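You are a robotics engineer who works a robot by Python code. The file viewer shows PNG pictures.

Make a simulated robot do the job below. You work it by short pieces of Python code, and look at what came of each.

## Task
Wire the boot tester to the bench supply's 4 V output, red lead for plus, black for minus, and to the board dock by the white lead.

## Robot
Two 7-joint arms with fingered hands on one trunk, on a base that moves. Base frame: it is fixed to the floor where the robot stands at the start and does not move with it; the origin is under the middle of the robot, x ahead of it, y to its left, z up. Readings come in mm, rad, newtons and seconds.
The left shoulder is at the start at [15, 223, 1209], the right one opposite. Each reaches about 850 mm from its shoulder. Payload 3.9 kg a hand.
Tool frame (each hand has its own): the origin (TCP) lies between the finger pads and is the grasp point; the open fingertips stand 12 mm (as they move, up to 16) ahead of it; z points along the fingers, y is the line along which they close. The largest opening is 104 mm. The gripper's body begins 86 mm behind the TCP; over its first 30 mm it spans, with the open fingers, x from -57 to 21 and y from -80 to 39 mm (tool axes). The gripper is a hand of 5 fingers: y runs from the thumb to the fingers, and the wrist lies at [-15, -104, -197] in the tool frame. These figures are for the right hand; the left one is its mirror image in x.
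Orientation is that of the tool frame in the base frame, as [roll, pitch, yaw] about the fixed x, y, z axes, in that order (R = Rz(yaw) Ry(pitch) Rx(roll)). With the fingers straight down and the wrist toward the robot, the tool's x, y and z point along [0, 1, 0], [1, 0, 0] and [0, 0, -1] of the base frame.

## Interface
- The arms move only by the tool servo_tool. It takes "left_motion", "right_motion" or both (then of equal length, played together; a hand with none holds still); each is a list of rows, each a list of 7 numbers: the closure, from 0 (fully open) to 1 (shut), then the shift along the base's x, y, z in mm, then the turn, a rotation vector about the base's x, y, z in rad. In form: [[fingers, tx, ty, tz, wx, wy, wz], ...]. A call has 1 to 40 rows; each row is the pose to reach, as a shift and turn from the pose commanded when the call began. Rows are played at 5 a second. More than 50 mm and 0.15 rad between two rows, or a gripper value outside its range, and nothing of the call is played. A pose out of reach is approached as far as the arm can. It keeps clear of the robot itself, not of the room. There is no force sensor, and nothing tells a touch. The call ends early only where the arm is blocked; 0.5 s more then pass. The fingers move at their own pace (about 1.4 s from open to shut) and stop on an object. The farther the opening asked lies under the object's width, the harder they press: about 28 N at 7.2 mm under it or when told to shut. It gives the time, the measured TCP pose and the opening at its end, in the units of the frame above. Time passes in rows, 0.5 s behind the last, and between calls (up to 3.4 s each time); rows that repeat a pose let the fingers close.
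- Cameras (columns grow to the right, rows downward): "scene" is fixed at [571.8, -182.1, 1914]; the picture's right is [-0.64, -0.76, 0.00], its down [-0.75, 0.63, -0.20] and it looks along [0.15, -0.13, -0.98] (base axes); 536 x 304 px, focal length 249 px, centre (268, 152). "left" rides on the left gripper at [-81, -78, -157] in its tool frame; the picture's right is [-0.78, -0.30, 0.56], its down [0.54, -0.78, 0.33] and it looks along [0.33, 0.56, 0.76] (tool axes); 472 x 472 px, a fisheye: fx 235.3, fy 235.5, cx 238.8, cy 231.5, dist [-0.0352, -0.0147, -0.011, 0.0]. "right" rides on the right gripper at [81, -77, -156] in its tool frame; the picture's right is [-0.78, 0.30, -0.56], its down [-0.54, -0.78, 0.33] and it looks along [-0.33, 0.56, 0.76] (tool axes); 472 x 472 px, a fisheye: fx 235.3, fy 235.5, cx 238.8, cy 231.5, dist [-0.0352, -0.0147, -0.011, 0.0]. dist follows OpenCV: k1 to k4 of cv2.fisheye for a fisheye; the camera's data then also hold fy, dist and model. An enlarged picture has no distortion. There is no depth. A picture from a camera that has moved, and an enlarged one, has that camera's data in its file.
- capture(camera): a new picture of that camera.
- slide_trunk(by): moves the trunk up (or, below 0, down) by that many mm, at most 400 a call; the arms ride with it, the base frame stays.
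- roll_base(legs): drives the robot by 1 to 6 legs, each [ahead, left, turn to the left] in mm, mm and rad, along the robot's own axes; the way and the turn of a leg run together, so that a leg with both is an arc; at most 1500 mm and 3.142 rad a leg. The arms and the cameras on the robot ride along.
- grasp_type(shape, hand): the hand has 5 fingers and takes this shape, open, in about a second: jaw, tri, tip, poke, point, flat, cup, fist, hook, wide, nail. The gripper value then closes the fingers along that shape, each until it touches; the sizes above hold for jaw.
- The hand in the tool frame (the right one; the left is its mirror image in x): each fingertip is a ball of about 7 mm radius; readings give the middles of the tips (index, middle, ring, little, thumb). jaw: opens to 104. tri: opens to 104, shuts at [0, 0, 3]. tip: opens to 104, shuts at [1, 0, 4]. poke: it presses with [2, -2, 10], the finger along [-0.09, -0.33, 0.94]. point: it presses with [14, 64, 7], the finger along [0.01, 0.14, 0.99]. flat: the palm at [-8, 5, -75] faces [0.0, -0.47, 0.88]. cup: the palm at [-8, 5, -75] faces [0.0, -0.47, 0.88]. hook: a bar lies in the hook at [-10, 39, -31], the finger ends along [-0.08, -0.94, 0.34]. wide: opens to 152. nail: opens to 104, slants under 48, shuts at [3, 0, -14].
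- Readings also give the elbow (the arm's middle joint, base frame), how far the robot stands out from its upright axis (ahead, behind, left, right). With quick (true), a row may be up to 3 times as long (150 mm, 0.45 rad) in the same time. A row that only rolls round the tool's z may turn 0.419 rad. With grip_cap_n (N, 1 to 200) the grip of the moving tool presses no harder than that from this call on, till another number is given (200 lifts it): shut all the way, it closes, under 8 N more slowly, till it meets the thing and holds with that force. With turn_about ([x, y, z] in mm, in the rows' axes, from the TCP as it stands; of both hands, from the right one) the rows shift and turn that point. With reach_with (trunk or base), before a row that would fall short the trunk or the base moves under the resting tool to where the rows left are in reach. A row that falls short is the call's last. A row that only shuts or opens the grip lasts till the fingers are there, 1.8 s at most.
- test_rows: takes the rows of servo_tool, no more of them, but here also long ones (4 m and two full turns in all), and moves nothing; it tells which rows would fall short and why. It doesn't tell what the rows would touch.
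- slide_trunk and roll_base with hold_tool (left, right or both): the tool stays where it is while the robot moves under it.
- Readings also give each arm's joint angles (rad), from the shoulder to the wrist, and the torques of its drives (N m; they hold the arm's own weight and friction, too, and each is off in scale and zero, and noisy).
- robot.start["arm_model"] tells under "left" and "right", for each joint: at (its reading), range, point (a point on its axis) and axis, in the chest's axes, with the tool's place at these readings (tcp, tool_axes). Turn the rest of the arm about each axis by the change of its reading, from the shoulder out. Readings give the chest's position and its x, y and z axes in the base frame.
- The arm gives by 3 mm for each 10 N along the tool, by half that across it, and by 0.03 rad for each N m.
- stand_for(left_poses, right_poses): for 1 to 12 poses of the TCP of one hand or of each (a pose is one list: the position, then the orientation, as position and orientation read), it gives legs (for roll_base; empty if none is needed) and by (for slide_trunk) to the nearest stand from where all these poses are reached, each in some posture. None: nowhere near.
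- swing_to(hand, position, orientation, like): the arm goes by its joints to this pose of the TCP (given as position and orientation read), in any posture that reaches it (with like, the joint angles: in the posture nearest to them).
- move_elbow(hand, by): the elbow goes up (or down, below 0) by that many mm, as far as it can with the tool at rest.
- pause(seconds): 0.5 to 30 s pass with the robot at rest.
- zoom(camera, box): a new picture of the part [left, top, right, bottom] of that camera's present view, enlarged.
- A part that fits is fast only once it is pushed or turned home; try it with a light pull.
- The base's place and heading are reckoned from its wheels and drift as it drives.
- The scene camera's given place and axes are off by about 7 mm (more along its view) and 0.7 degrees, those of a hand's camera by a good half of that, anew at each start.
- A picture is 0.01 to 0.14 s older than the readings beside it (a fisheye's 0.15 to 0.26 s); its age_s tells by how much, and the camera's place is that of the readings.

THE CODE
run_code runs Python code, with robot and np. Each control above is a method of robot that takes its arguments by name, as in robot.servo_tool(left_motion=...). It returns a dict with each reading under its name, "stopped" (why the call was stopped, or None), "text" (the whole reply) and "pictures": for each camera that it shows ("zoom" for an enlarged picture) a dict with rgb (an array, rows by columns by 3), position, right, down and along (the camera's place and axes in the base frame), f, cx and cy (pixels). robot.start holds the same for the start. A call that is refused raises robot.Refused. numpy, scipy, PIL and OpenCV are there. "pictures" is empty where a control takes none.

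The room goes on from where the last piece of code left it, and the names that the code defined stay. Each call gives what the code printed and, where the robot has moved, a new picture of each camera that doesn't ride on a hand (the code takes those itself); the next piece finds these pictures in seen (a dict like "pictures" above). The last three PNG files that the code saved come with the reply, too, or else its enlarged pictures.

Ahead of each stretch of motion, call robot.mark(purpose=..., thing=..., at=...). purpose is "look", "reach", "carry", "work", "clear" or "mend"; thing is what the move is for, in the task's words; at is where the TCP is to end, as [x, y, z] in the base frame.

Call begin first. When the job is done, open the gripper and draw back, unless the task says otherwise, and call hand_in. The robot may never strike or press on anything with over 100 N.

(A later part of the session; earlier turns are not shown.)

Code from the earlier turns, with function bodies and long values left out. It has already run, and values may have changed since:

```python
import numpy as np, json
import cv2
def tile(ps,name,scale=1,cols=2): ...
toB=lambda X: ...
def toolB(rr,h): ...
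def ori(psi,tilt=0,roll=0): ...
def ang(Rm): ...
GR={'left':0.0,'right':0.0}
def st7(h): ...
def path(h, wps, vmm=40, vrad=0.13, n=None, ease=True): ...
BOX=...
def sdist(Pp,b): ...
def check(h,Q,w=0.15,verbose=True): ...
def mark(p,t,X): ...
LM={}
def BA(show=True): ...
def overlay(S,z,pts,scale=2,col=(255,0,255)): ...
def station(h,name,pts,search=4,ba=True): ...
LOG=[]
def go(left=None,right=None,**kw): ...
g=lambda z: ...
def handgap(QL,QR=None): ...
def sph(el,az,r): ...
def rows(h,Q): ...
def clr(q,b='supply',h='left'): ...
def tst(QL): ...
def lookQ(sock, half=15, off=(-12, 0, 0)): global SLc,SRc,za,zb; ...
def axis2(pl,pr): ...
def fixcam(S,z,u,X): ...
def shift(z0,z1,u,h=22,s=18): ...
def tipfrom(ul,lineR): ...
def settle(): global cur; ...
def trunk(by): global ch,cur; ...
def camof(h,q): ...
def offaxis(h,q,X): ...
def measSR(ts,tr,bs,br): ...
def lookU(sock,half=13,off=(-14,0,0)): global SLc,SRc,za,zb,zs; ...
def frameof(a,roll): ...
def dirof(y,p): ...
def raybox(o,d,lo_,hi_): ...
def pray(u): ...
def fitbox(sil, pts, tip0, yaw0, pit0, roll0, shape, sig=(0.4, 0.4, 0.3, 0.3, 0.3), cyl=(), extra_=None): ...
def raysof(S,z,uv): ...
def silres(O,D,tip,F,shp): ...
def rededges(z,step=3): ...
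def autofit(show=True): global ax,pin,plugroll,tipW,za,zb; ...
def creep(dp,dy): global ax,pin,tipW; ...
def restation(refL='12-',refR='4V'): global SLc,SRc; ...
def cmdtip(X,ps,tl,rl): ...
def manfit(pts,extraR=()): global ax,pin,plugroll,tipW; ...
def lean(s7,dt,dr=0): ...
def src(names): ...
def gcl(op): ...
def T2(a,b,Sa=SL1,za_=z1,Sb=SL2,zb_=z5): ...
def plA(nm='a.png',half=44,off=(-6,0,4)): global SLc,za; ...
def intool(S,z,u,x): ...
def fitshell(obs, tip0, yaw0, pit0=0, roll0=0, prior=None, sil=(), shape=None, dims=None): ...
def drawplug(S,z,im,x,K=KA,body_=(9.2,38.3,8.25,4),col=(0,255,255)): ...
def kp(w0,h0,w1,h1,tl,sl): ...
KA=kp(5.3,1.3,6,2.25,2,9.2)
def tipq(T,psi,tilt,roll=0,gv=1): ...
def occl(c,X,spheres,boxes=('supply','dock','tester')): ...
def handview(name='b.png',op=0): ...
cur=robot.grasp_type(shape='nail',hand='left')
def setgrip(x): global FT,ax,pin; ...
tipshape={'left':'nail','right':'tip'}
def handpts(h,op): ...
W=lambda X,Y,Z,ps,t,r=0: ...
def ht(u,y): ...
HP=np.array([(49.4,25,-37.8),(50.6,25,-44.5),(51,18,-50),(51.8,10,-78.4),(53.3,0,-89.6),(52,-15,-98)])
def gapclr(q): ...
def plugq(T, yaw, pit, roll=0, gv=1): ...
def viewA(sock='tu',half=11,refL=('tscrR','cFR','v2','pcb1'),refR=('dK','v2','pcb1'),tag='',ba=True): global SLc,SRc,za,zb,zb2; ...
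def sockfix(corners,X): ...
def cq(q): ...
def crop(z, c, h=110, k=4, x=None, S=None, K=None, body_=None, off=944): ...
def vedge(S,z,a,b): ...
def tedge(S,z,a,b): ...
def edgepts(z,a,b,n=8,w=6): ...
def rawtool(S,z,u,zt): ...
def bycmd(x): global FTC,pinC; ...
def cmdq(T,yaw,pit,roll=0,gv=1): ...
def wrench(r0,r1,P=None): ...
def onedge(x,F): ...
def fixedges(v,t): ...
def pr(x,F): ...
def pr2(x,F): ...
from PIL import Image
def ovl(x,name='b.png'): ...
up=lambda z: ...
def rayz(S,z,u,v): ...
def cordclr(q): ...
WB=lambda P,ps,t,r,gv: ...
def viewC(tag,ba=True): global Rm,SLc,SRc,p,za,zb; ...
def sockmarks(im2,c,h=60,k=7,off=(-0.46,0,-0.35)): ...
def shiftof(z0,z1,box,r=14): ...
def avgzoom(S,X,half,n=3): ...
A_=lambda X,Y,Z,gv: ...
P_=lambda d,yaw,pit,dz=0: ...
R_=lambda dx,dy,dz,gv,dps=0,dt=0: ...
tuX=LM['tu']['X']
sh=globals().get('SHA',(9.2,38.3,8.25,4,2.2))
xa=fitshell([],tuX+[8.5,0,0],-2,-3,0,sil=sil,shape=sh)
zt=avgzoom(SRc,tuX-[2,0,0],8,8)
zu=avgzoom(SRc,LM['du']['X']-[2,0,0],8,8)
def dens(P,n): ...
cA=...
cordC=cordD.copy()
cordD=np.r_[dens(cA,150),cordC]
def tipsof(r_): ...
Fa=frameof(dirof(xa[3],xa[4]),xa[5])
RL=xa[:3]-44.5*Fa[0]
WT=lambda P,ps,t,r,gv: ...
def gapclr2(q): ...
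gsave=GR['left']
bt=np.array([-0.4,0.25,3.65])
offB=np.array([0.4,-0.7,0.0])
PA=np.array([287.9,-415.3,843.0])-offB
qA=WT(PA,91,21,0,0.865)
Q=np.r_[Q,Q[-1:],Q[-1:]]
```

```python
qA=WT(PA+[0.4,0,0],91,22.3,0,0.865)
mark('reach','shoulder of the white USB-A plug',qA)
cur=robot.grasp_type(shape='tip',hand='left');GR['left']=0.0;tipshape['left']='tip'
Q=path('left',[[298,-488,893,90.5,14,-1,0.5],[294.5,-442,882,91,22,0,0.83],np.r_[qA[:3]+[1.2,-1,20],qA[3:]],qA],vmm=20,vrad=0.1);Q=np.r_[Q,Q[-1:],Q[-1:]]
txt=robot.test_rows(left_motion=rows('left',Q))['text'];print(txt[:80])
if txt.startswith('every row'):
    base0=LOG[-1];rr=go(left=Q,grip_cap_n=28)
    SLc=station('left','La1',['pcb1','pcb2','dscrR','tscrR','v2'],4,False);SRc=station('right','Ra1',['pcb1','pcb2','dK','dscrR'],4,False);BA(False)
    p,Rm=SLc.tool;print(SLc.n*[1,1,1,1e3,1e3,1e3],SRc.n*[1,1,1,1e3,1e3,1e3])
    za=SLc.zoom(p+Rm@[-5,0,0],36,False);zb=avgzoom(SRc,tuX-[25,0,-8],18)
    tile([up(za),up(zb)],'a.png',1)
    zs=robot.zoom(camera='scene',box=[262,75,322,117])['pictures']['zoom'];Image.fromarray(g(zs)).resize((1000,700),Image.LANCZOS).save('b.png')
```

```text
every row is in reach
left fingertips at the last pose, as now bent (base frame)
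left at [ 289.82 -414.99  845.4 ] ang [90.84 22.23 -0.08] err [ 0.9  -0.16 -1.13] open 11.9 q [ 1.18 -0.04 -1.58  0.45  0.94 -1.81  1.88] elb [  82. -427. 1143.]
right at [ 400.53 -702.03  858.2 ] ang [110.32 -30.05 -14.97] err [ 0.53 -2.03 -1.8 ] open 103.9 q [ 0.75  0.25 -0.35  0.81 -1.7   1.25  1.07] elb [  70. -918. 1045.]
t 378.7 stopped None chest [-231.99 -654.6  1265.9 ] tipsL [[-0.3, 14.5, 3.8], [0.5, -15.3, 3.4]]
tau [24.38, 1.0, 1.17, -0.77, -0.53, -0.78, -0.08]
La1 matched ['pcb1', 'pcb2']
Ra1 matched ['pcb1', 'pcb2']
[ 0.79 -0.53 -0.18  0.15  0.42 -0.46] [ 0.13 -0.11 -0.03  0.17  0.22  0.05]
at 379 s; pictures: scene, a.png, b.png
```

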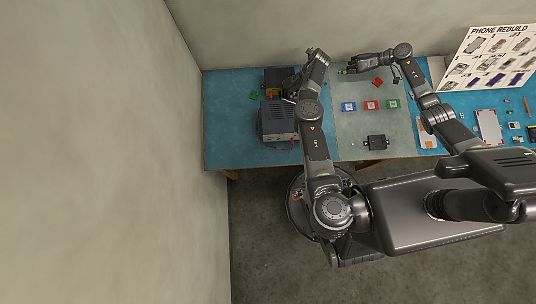

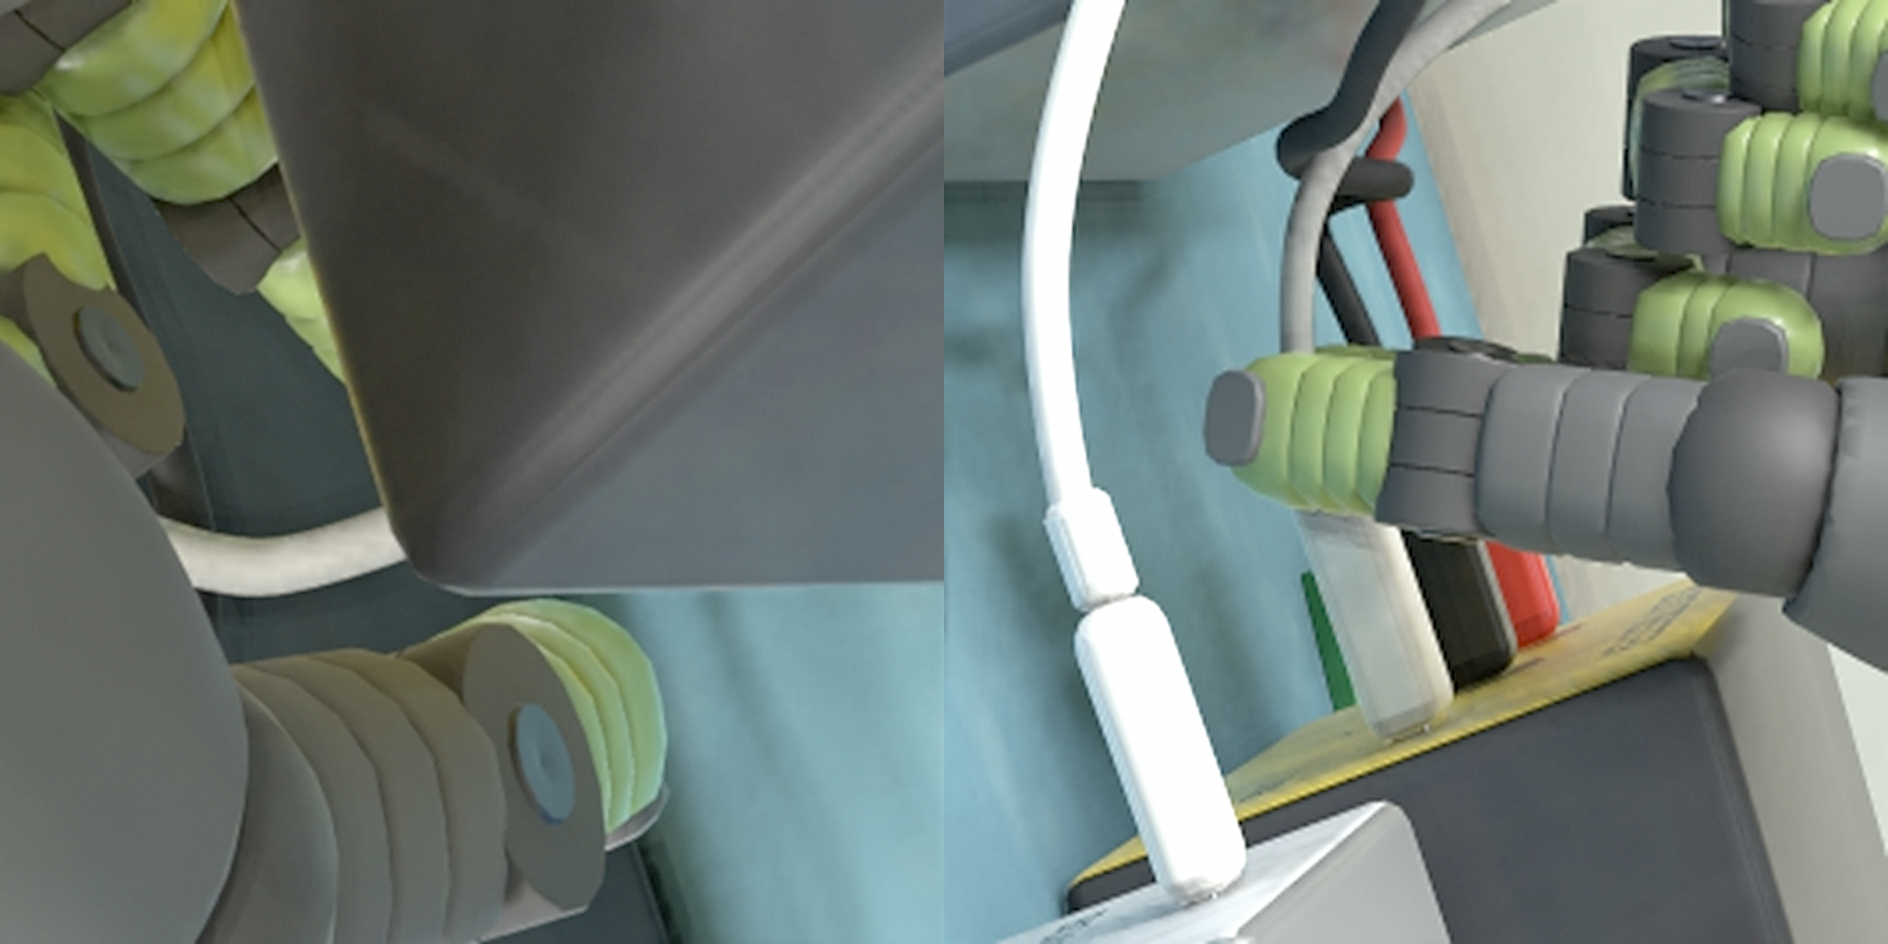

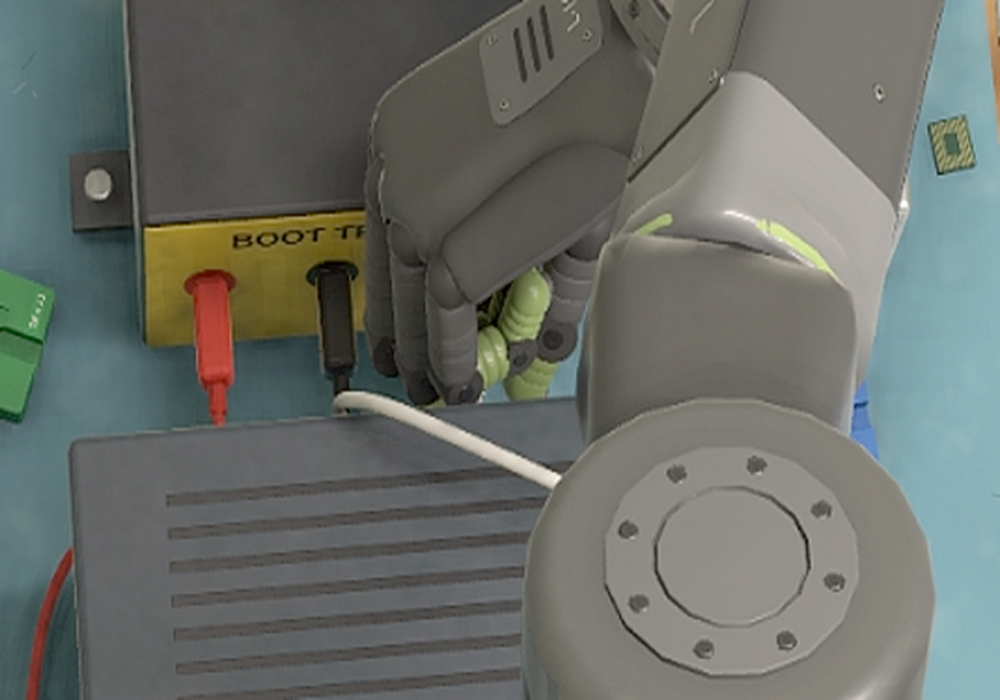

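```python
tl=np.array([[-0.3,14.5,3.8],[0.5,-15.3,3.4]]);Pb=p+SLc.n[:3]+tl@Rm.T;print(Pb,'rear face',xa[:3]-38.3*Fa[0],'relief',RL)
im=overlay(SLc,za,[list(Pb[0])+[7],list(Pb[1])+[7.8],list(RL)+[2.75],list(xa[:3]-47*Fa[0])+[2]]);im=drawplug(SLc,za,im,xa,KA,sh[:4])
im2=overlay(SRc,zb,[list(Pb[0])+[7],list(Pb[1])+[7.8]]);im2=drawplug(SRc,zb,im2,xa,KA,sh[:4])
tile([im,im2],'a.png',1);zA1=avgzoom(SRc,tuX-[2,0,0],8,4)
```

```text
[[ 289.24 -401.04  841.61]
 [ 289.09 -430.84  842.24]] rear face [ 295.69 -415.43  843.73] relief [ 289.51 -415.54  844.17]
at 379 s; pictures: a.png
```

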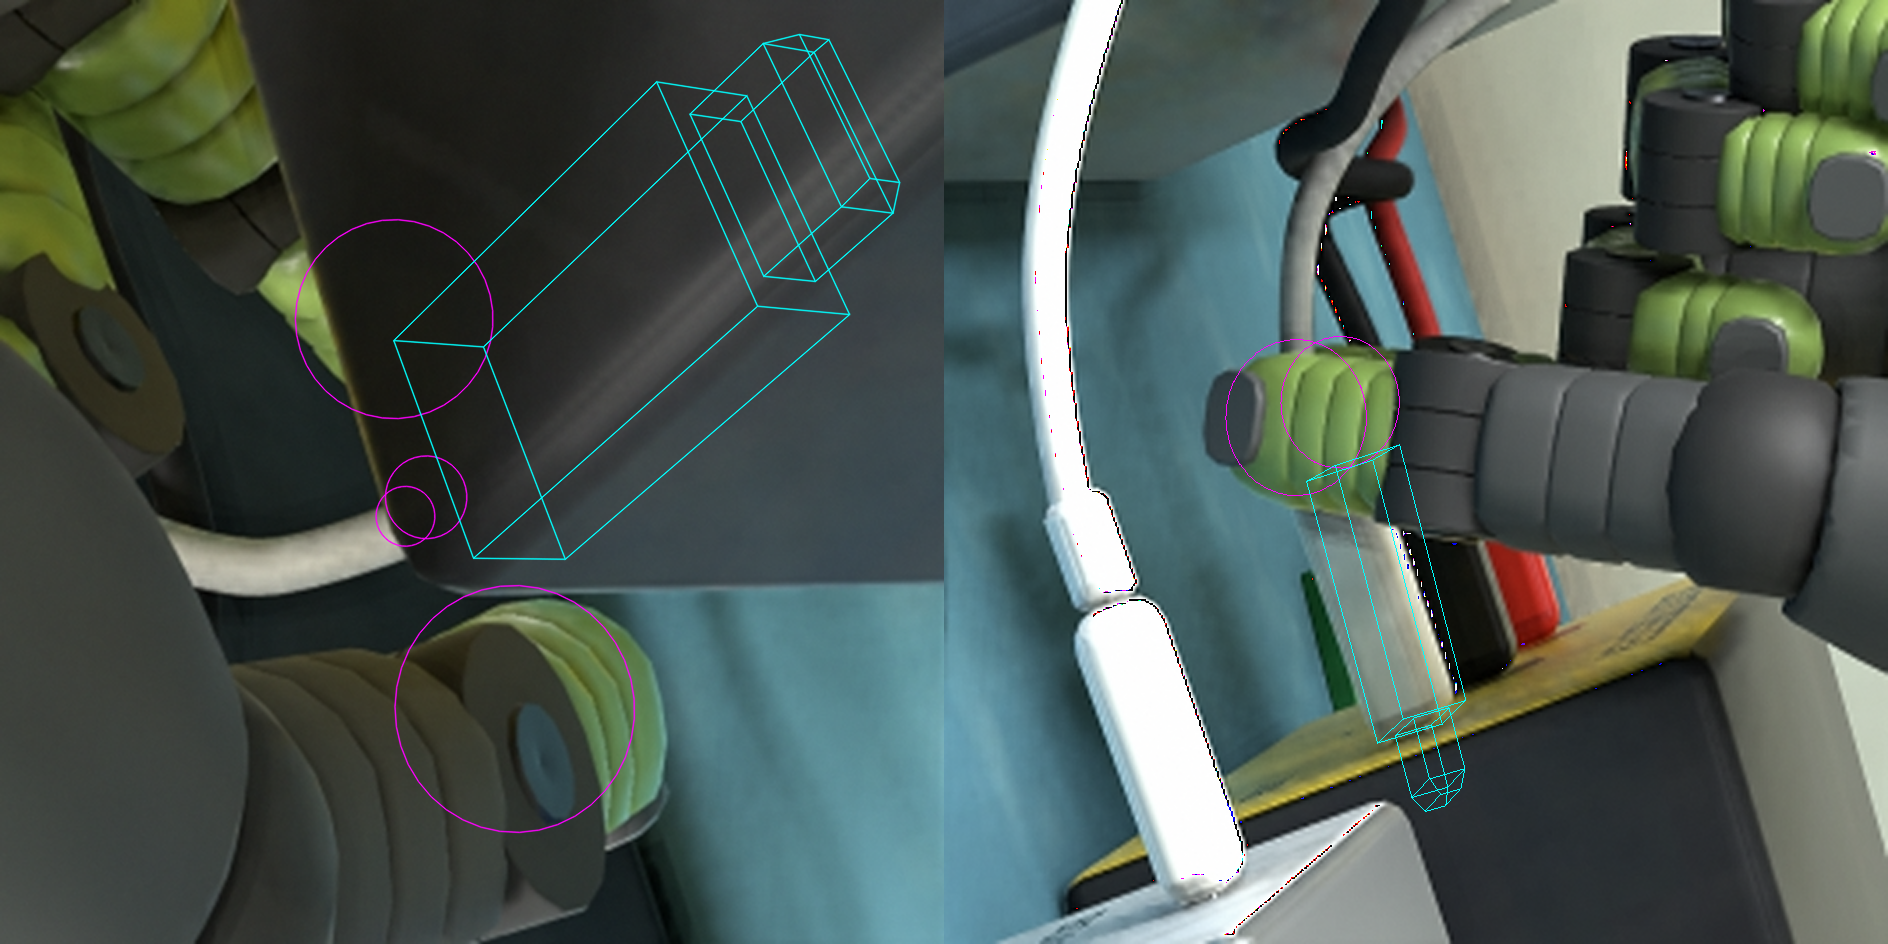

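```python
q1=st7('left').copy();base=LOG[-1]
R_=lambda dx,dy,dz,gv:np.r_[q1[:3]+[dx,dy,dz],q1[3:6],gv];gv=1-6.5/104
Q=np.array([R_(-0.6,0.2,0.8,gv),R_(-0.3,0.2,0.8,gv),R_(1.5,0.3,0.5,gv),R_(3.8,0.4,0.1,gv),R_(6.2,0.5,-0.1,gv),R_(8.5,0.5,-0.1,gv),R_(8.5,0.5,-0.1,gv),R_(8.5,0.5,-0.1,gv)])
mark('work','press the white USB-A plug home',Q[-1])
rr=go(left=Q,grip_cap_n=28);print(wrench(base,LOG[-1],np.array([-6,0,3.])))
zb0=zb
SLc=station('left','La2',['pcb1','pcb2'],4,False);SRc=station('right','Ra2',['pcb1','pcb2','dK','dscrR'],4,False);BA(False)
p,Rm=SLc.tool
za=SLc.zoom(p+Rm@[-5,0,0],36,False);zb=avgzoom(SRc,tuX-[25,0,-8],18);tile([up(za),up(zb)],'a.png',1)
zA2=avgzoom(SRc,tuX-[2,0,0],8,4)
im,_=crop(zA2,(944+472,472),h=70,k=6);im2,_=crop(zA1,(944+472,472),h=70,k=6);tile([im,im2],'c.png',1)
```

```text
left at [ 291.71 -415.2   845.6 ] ang [91.35 22.92  0.03] err [-5.71 -0.87 -0.83] open 5.1 q [ 1.18 -0.22 -1.63  0.07  0.96 -1.7   1.72] elb [  79. -483. 1146.]
right at [ 398.33 -701.41  858.6 ] ang [110.32 -30.05 -14.97] err [-1.67 -1.41 -1.4 ] open 103.9 q [ 0.75  0.25 -0.35  0.79 -1.69  1.25  1.07] elb [  72. -916. 1046.]
t 380.7 stopped None chest [-234.69 -656.84 1265.9 ] tipsL [[-0.9, 9.6, 4.6], [4.3, -9.3, 2.2]]
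tau [30.54, -0.51, -1.1, -0.88, -1.86, 1.93, 0.35]
(array([-13.9,  -1.2,  -1.2]), array([-0.4 , -1.77, -1.25, -0.53, -0.01,  0.02, -0.13]))
La2 matched ['pcb1', 'pcb2']
Ra2 matched ['pcb1', 'pcb2']
at 381 s; pictures: scene, a.png, c.png
```

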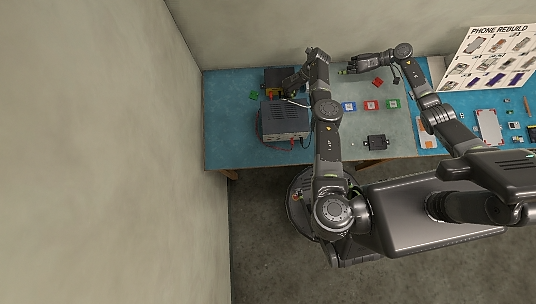

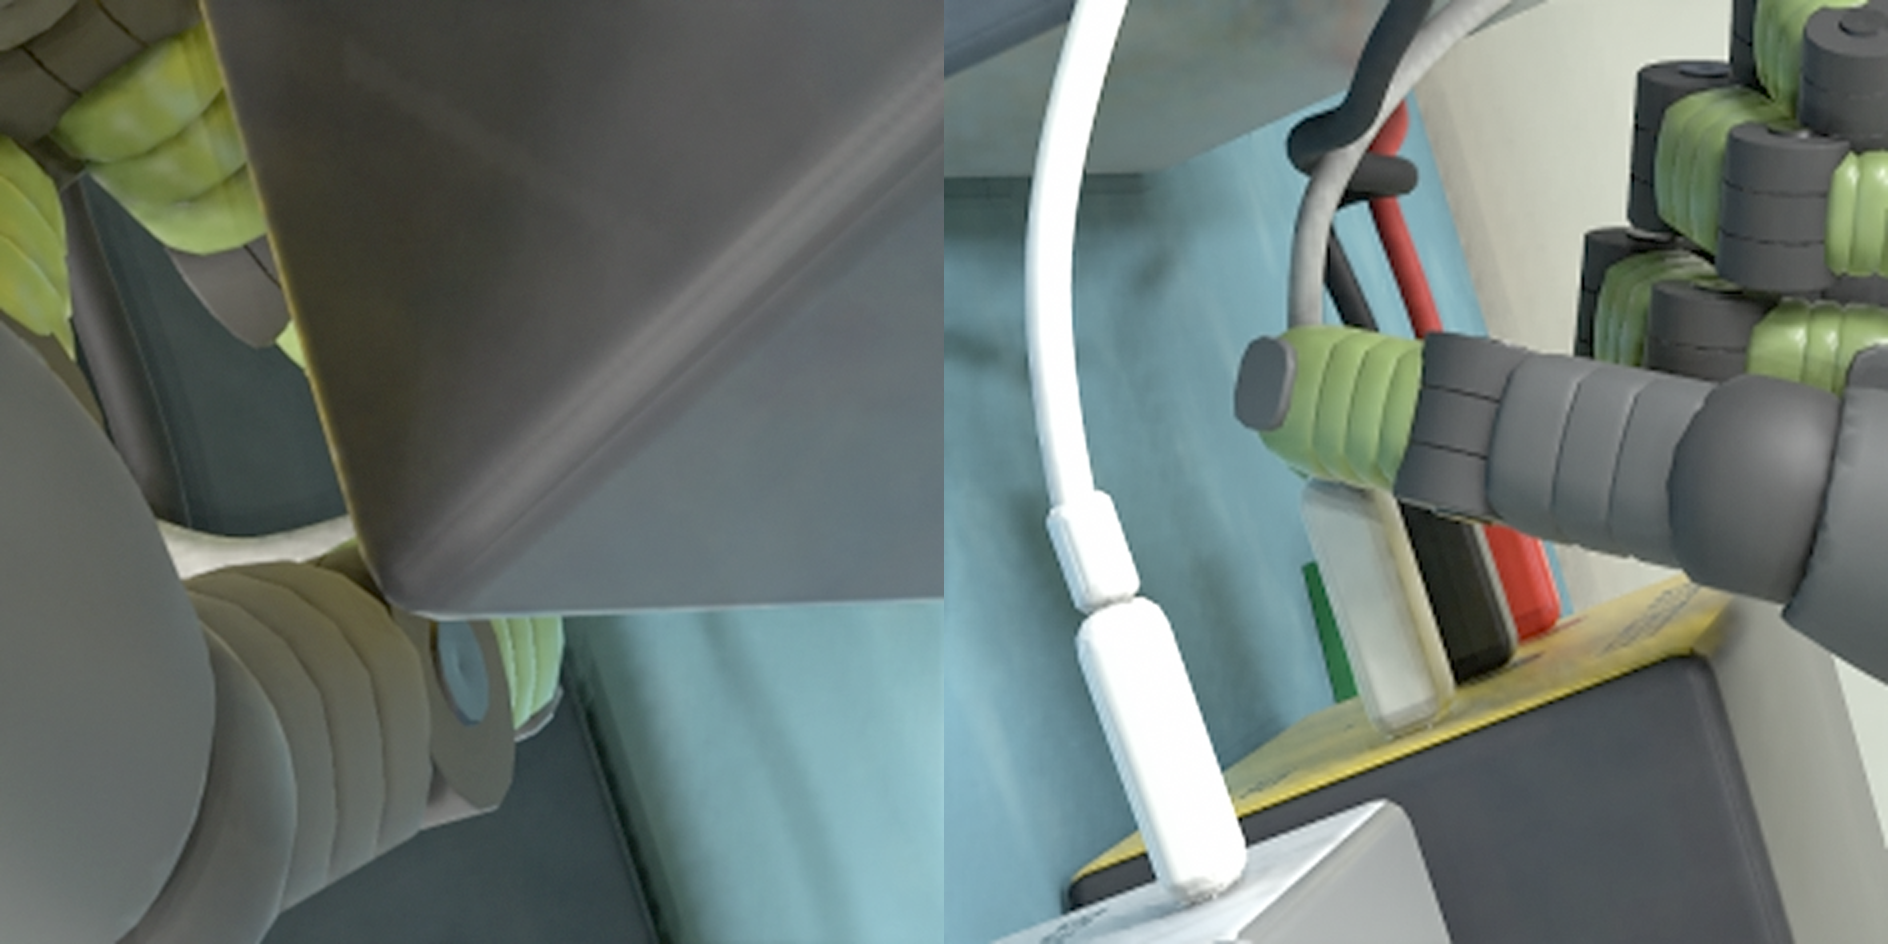

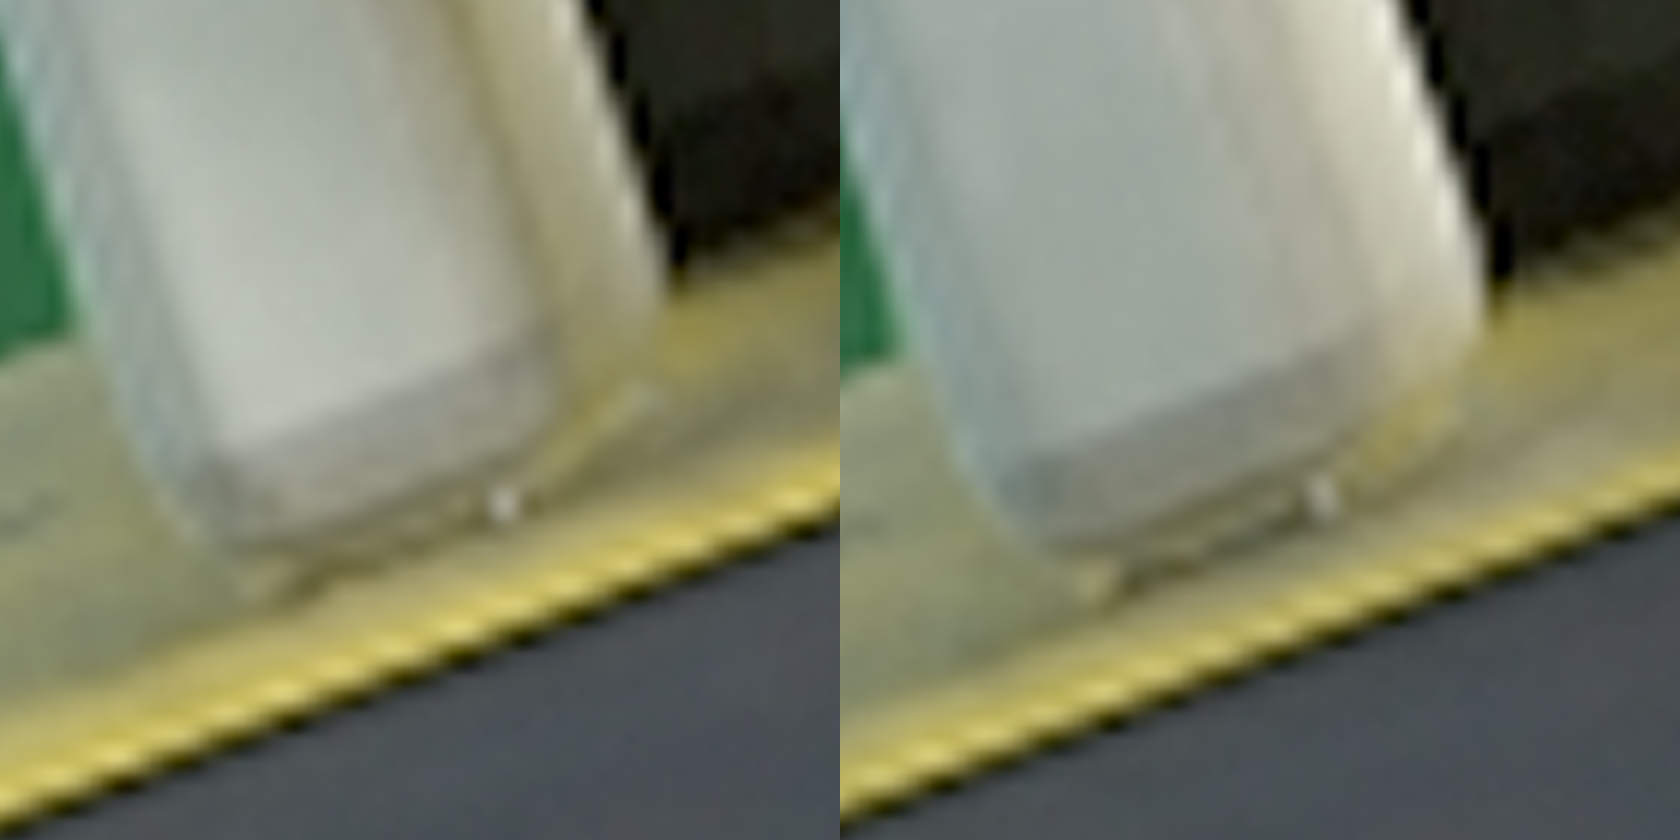

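```python
q1=st7('left').copy()
R_=lambda dx,dy,dz,gv:np.r_[q1[:3]+[dx,dy,dz],q1[3:6],gv]
Q=np.array([R_(0.5,0,-1,gv),R_(1.8,0.2,-2,gv),R_(3.3,0.4,-2.4,gv),R_(4.6,0.5,-2.4,gv),R_(4.6,0.5,-2.4,gv),R_(4.6,0.5,-2.4,gv)])
mark('work','press the white USB-A plug home',Q[-1])
rr=go(left=Q,grip_cap_n=28);print(wrench(base,LOG[-1],np.array([-6,0,3.])))
zb1=zb
SLc=station('left','La3',['pcb1','pcb2'],4,False);SRc=station('right','Ra3',['pcb1','pcb2','dK','dscrR'],4,False);BA(False)
p,Rm=SLc.tool
za=SLc.zoom(p+Rm@[-5,0,0],36,False);zb=avgzoom(SRc,tuX-[25,0,-8],18);tile([up(zb),up(zb1)],'a.png',1)
zA3=avgzoom(SRc,tuX-[2,0,0],8,4)
im,_=crop(zA3,(944+472,472),h=70,k=6);im2,_=crop(zA1,(944+472,472),h=70,k=6);tile([im,im2],'c.png',1)
print('front',shiftof(zA1,zA3,(425,455,505,483),r=10),'edge+text',shiftof(zA1,zA3,(600,300,800,440),r=10))
```

```text
left at [ 295.81 -412.67  845.  ] ang [91.09 22.63 -0.03] err [-6.21  1.16  0.97] open 5.8 q [ 1.19 -0.16 -1.64  0.2   0.97 -1.73  1.77] elb [  81. -463. 1142.]
right at [ 400.23 -701.62  857.4 ] ang [110.32 -30.05 -14.97] err [ 0.23 -1.62 -2.6 ] open 103.9 q [ 0.75  0.25 -0.35  0.8  -1.7   1.25  1.07] elb [  69. -916. 1044.]
t 381.7 stopped None chest [-232.62 -654.93 1266.1 ] tipsL [[-0.2, 13.1, 4.7], [5.5, -13.1, 3.3]]
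tau [27.64, -0.18, 0.11, -1.08, -1.11, 0.46, 0.15]
(array([-6.4, -0. , -0.7]), array([ 0.19, -0.98, -0.86, -0.53,  0.02,  0.01, -0.03]))
La3 matched ['pcb1', 'pcb2']
Ra3 matched ['pcb1', 'pcb2']
front (array([4.3, 1.9]), 0.697) edge+text (array([-10,  10]), 0.847)
at 382 s; pictures: scene, a.png, c.png
```

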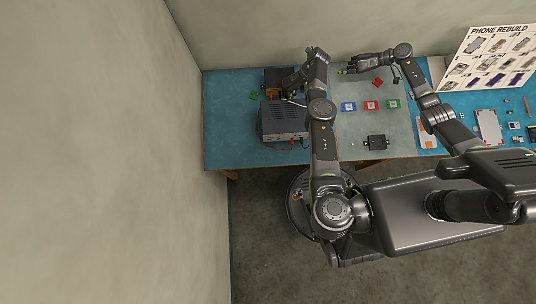

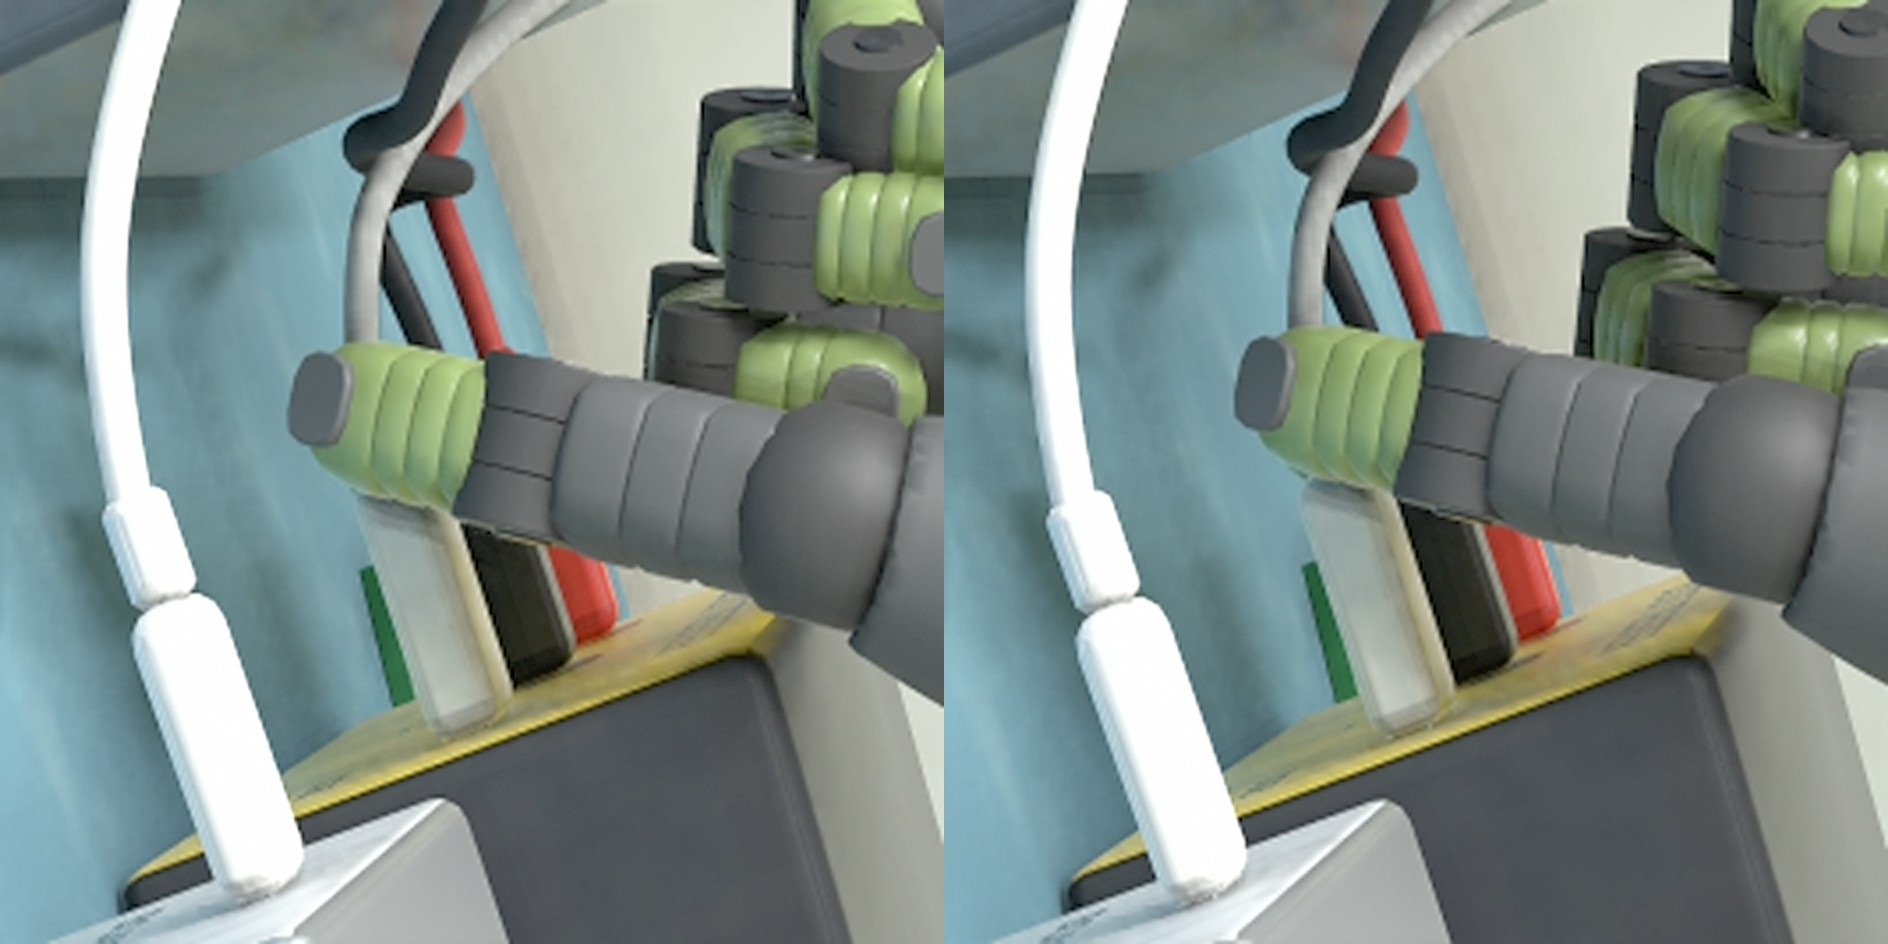

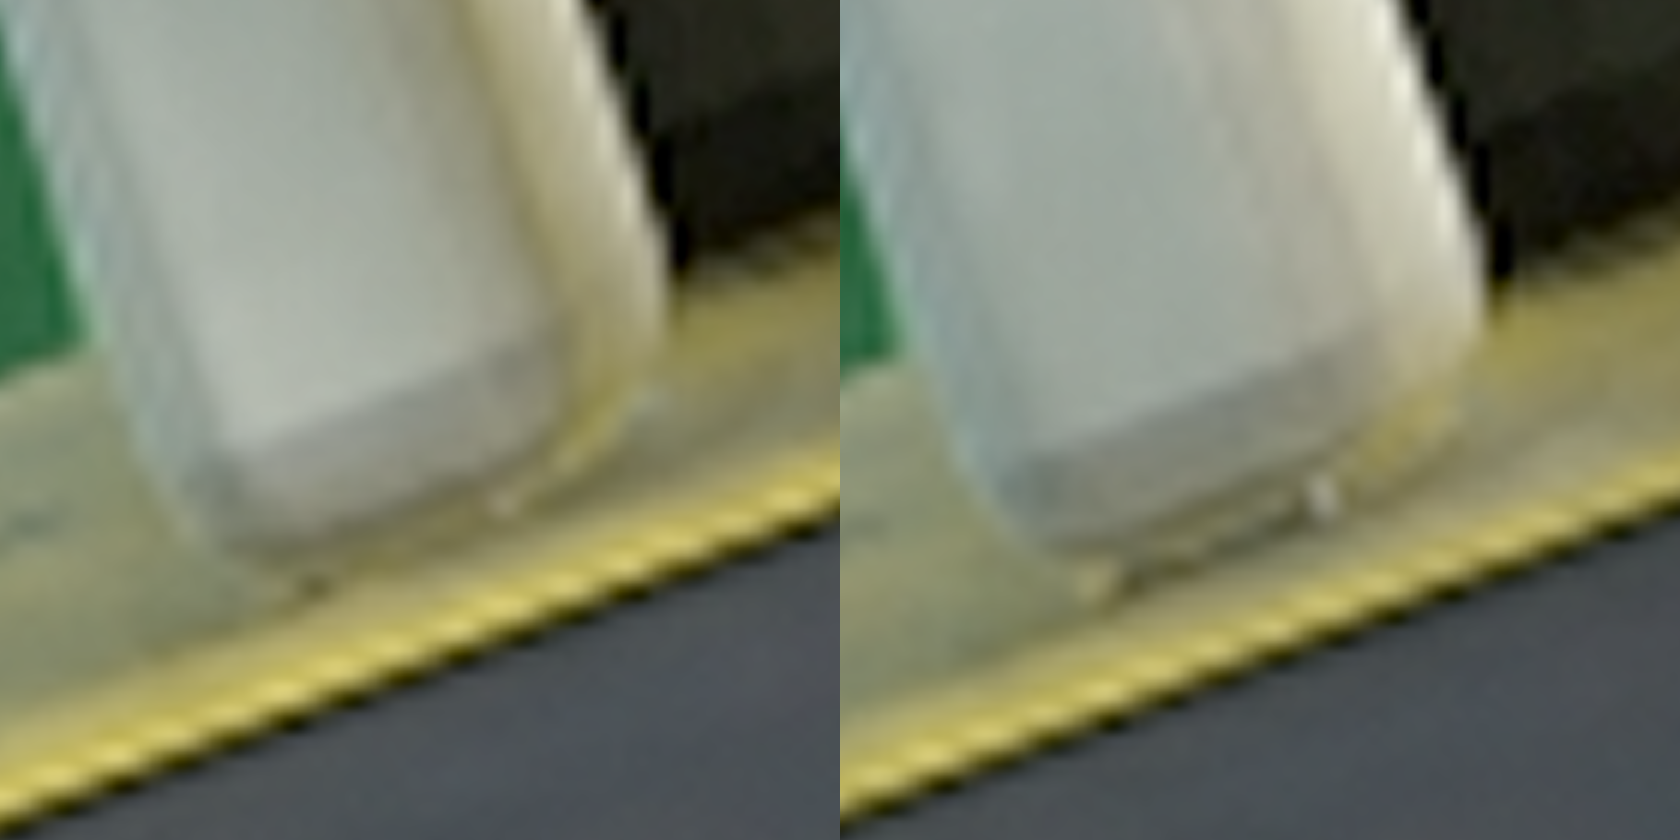

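```python
q1=st7('left').copy();print(q1)
R_=lambda dx,dy,dz,gv,dt=0:np.r_[q1[:3]+[dx,dy,dz],q1[3],q1[4]+dt,q1[5],gv]
Q=np.array([R_(-3,0,0.3,gv),R_(-6,0,0.8,0.9),R_(-8.5,0,1.2,0.8),R_(-10,0,4,0.76),R_(-10.5,0,14,0.74),R_(-10,-1,32,0.72),R_(-9,-3,56,0.66),R_(-8,-6,80,0.58,-1),R_(-8,-9,98,0.5,-3),R_(-8,-10,104,0.45,-4),R_(-8,-10,104,0.45,-4)])
for q in Q:print(q.round(1),gapclr2(q),clr(q),clr(q,'tester'),cordclr(q))
check('left',Q)
txt=robot.test_rows(left_motion=rows('left',Q))['text'];print(txt[:80])
if txt.startswith('every row'):
    mark('clear','white USB-A plug',Q[-1]);rr=go(left=Q,grip_cap_n=28)
    SLc=station('left','La4',['pcb1','pcb2'],4,False);SRc=station('right','Ra4',['pcb1','pcb2','dK','dscrR'],4,False);BA(False)
    zb=avgzoom(SRc,tuX-[18,0,0],12);l=robot.capture(camera='left')['pictures']['left'];tile([up(l),up(zb)],'a.png',1)
    zA4=avgzoom(SRc,tuX-[2,0,0],8,6);zu4=avgzoom(SRc,LM['du']['X']-[2,0,0],8,6)
    tile([crop(z_,(944+472,472),h=70,k=4)[0] for z_ in (zA4,zt,zu4,zu)],'c.png',1,2)
```

```text
[ 302.02 -413.83  844.03   91.     22.3    -0.      0.94]
[ 299.  -413.8  844.3   91.    22.3   -0.     0.9] (np.float64(16.7), np.float64(-0.5))  12 lPIP     2 iPIP     21 lPIP
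[ 296.  -413.8  844.8   91.    22.3   -0.     0.9] (np.float64(13.7), np.float64(0.0))   9 lPIP     5 iPIP     18 rPIP
[ 293.5 -413.8  845.2   91.    22.3   -0.     0.8] (np.float64(11.2), np.float64(1.9))   6 lPIP     7 tMCP     16 rPIP
[ 292.  -413.8  848.    91.    22.3   -0.     0.8] (np.float64(9.7), np.float64(4.8))   5 lPIP     9 iPIP     15 rPIP
[ 291.5 -413.8  858.    91.    22.3   -0.     0.7] (np.float64(9.2), np.float64(10.6))   4 lPIP    11 iPIP     18 rPIP
[ 292.  -414.8  876.    91.    22.3   -0.     0.7] (np.float64(10.8), np.float64(19.7))   8 lPIP    21 iDIP     25 rPIP
[ 293.  -416.8  900.    91.    22.3   -0.     0.7] (np.float64(30.7), np.float64(34.7))  24 rPIP    32 ttip     26 lPIP
[ 294.  -419.8  924.    91.    21.3   -0.     0.6] (np.float64(53.3), np.float64(56.5))  34 itip    46 itip     38 lPIP
[ 294.  -422.8  942.    91.    19.3   -0.     0.5] (np.float64(69.6), np.float64(74.4))  37 itip    61 itip     47 rPIP
[ 294.  -423.8  948.    91.    18.3   -0.     0.4] (np.float64(74.9), np.float64(80.6))  39 itip    66 itip     50 rPIP
[ 294.  -423.8  948.    91.    18.3   -0.     0.4] (np.float64(74.9), np.float64(80.6))  39 itip    66 itip     50 rPIP
left 11 rows ikerr 4.1 q [ 1.47  0.11 -1.86  0.88  1.34 -1.89  2.12] elbow [ 100. -370. 1227.] {'table': (35, 'itip', 0), 'supply': (5, 'lPIP', 4), 'tester': (2, 'iPIP', 0), 'dock': (43, 'tMCP', 0), 'back': (21, 'cam', 0)}
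every row is in reach
left fingertips at the last pose, as now bent (base frame)
left at [ 290.74 -423.64  950.4 ] ang [90.98 18.28  0.14] err [-3.28  0.2   2.37] open 55.3 q [ 1.39  0.16 -1.66  0.94  1.15 -2.    2.11] elb [  89. -357. 1207.]
right at [ 400.49 -701.3   857.1 ] ang [110.18 -30.06 -15.02] err [ 0.49 -1.3  -2.9 ] open 103.9 q [ 0.75  0.25 -0.35  0.81 -1.7   1.25  1.07] elb [  69. -919. 1044.]
t 384.3 stopped None chest [-230.86 -655.63 1265.5 ] tipsL [[0.0, 35.4, 4.2], [-0.6, -36.1, 3.6]]
tau [23.58, 1.14, 3.97, -1.26, -0.39, -0.82, -0.14]
La4 matched ['pcb1', 'pcb2']
Ra4 matched ['pcb1', 'pcb2']
at 384 s; pictures: scene, a.png, c.png
```

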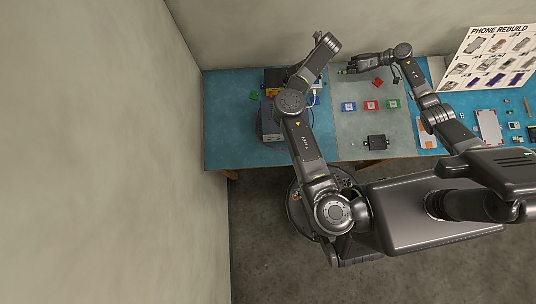

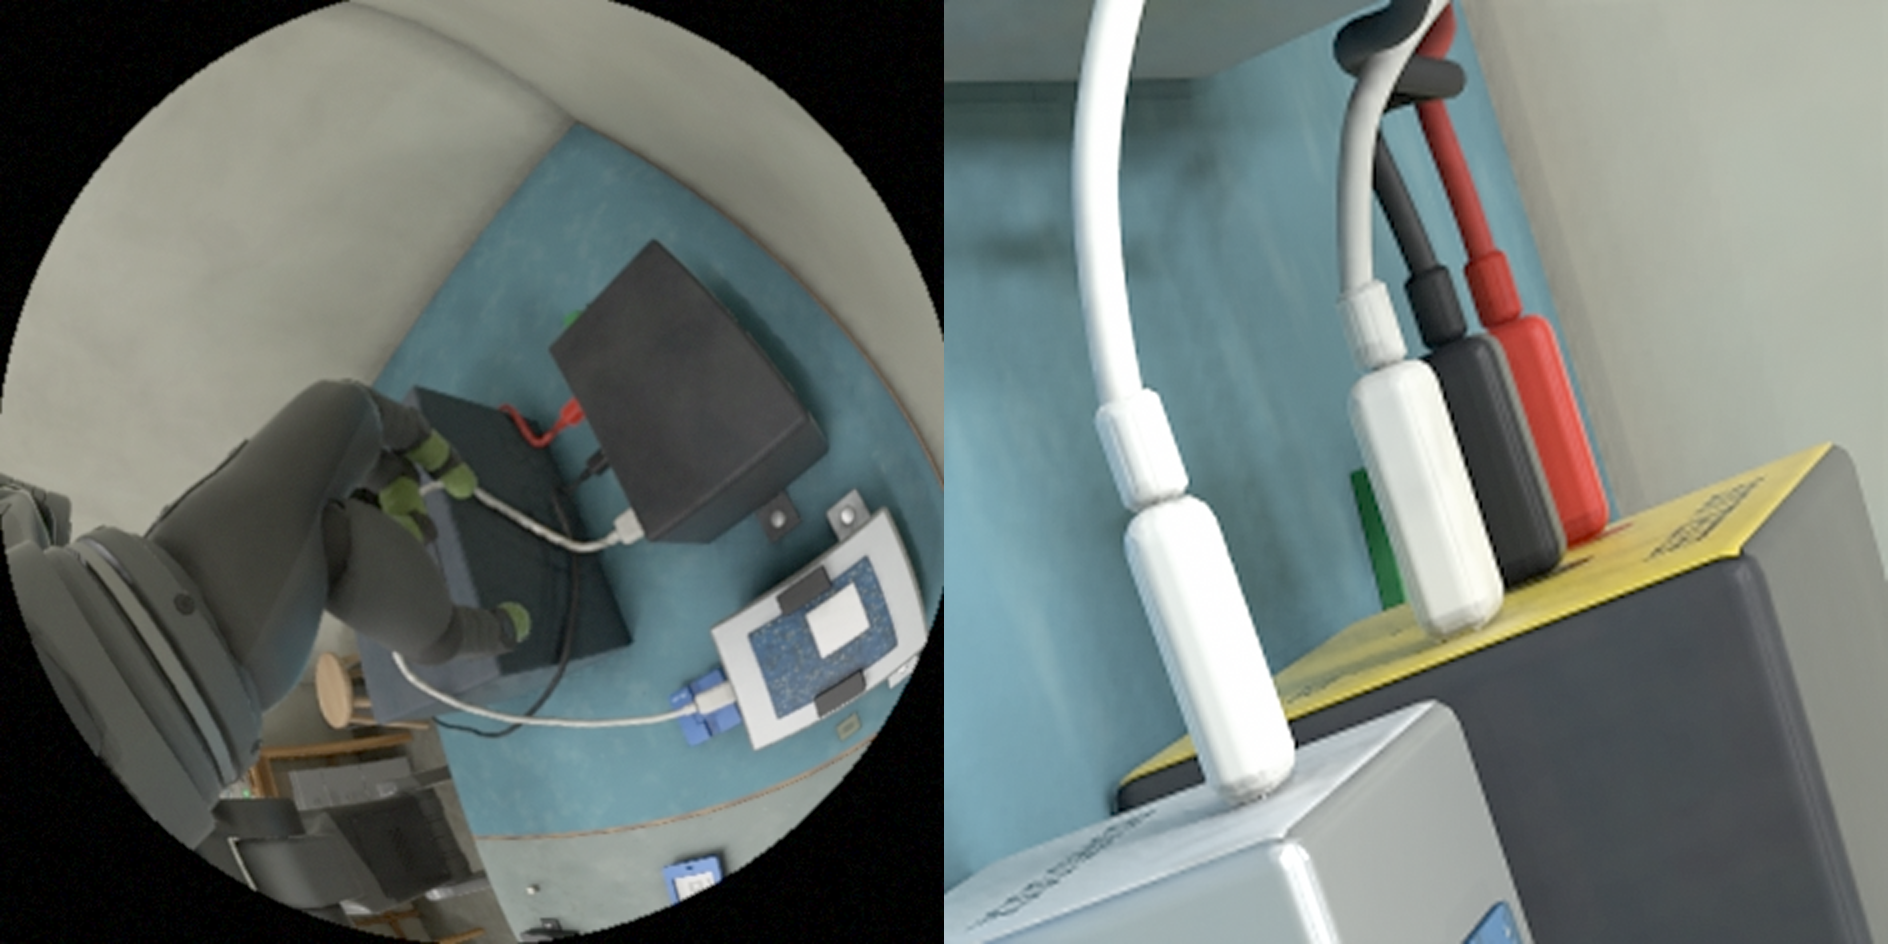

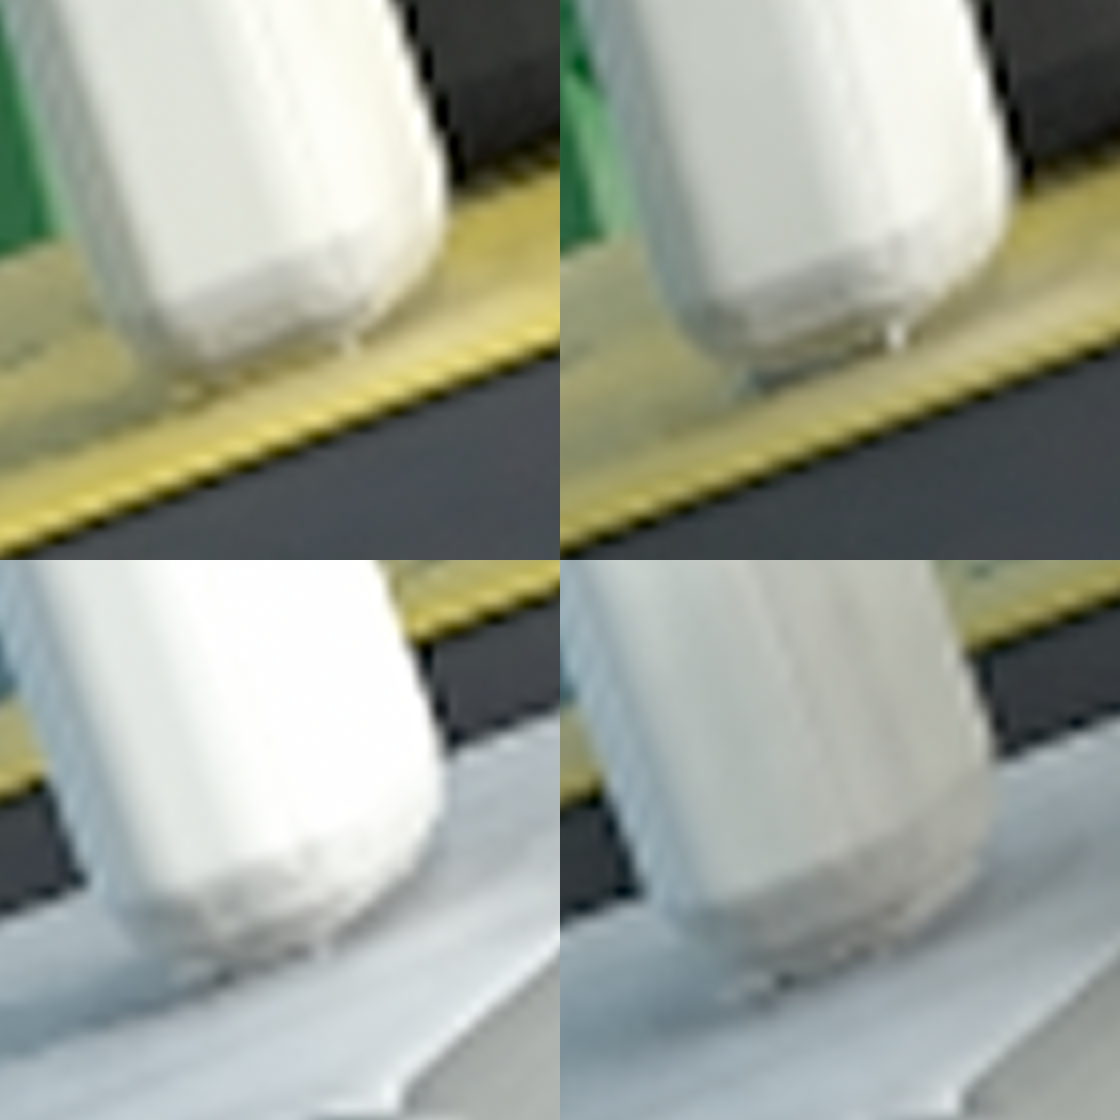

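```python
zbn=avgzoom(SRc,(LM['t-']['X']+LM['t+']['X'])/2-[4,0,0],8,6)
im,_=crop(zbn,(944+472,472),h=118,k=4)
def mk(im,S,z,X,h,k,col=(0,255,255)):
    for P in X:
        u=S.px(z,np.array([P]))[0]*2;v=(u-[472-h,472-h])*k;cv2.circle(im,(int(v[0]),int(v[1])),4,col,1)
mk(im,SRc,zbn,[LM['t-']['X'],LM['t+']['X']],118,4)
zf=avgzoom(SRc,LM['4-']['X']-[12,0,0],22,4)
tile([im,up(zf)],'a.png',1)
zs=robot.zoom(camera='scene',box=[268,126,318,156])['pictures']['zoom'];Image.fromarray(g(zs)).resize((1250,750),Image.LANCZOS).save('b.png')
```

```text
at 384 s; pictures: a.png, b.png
```

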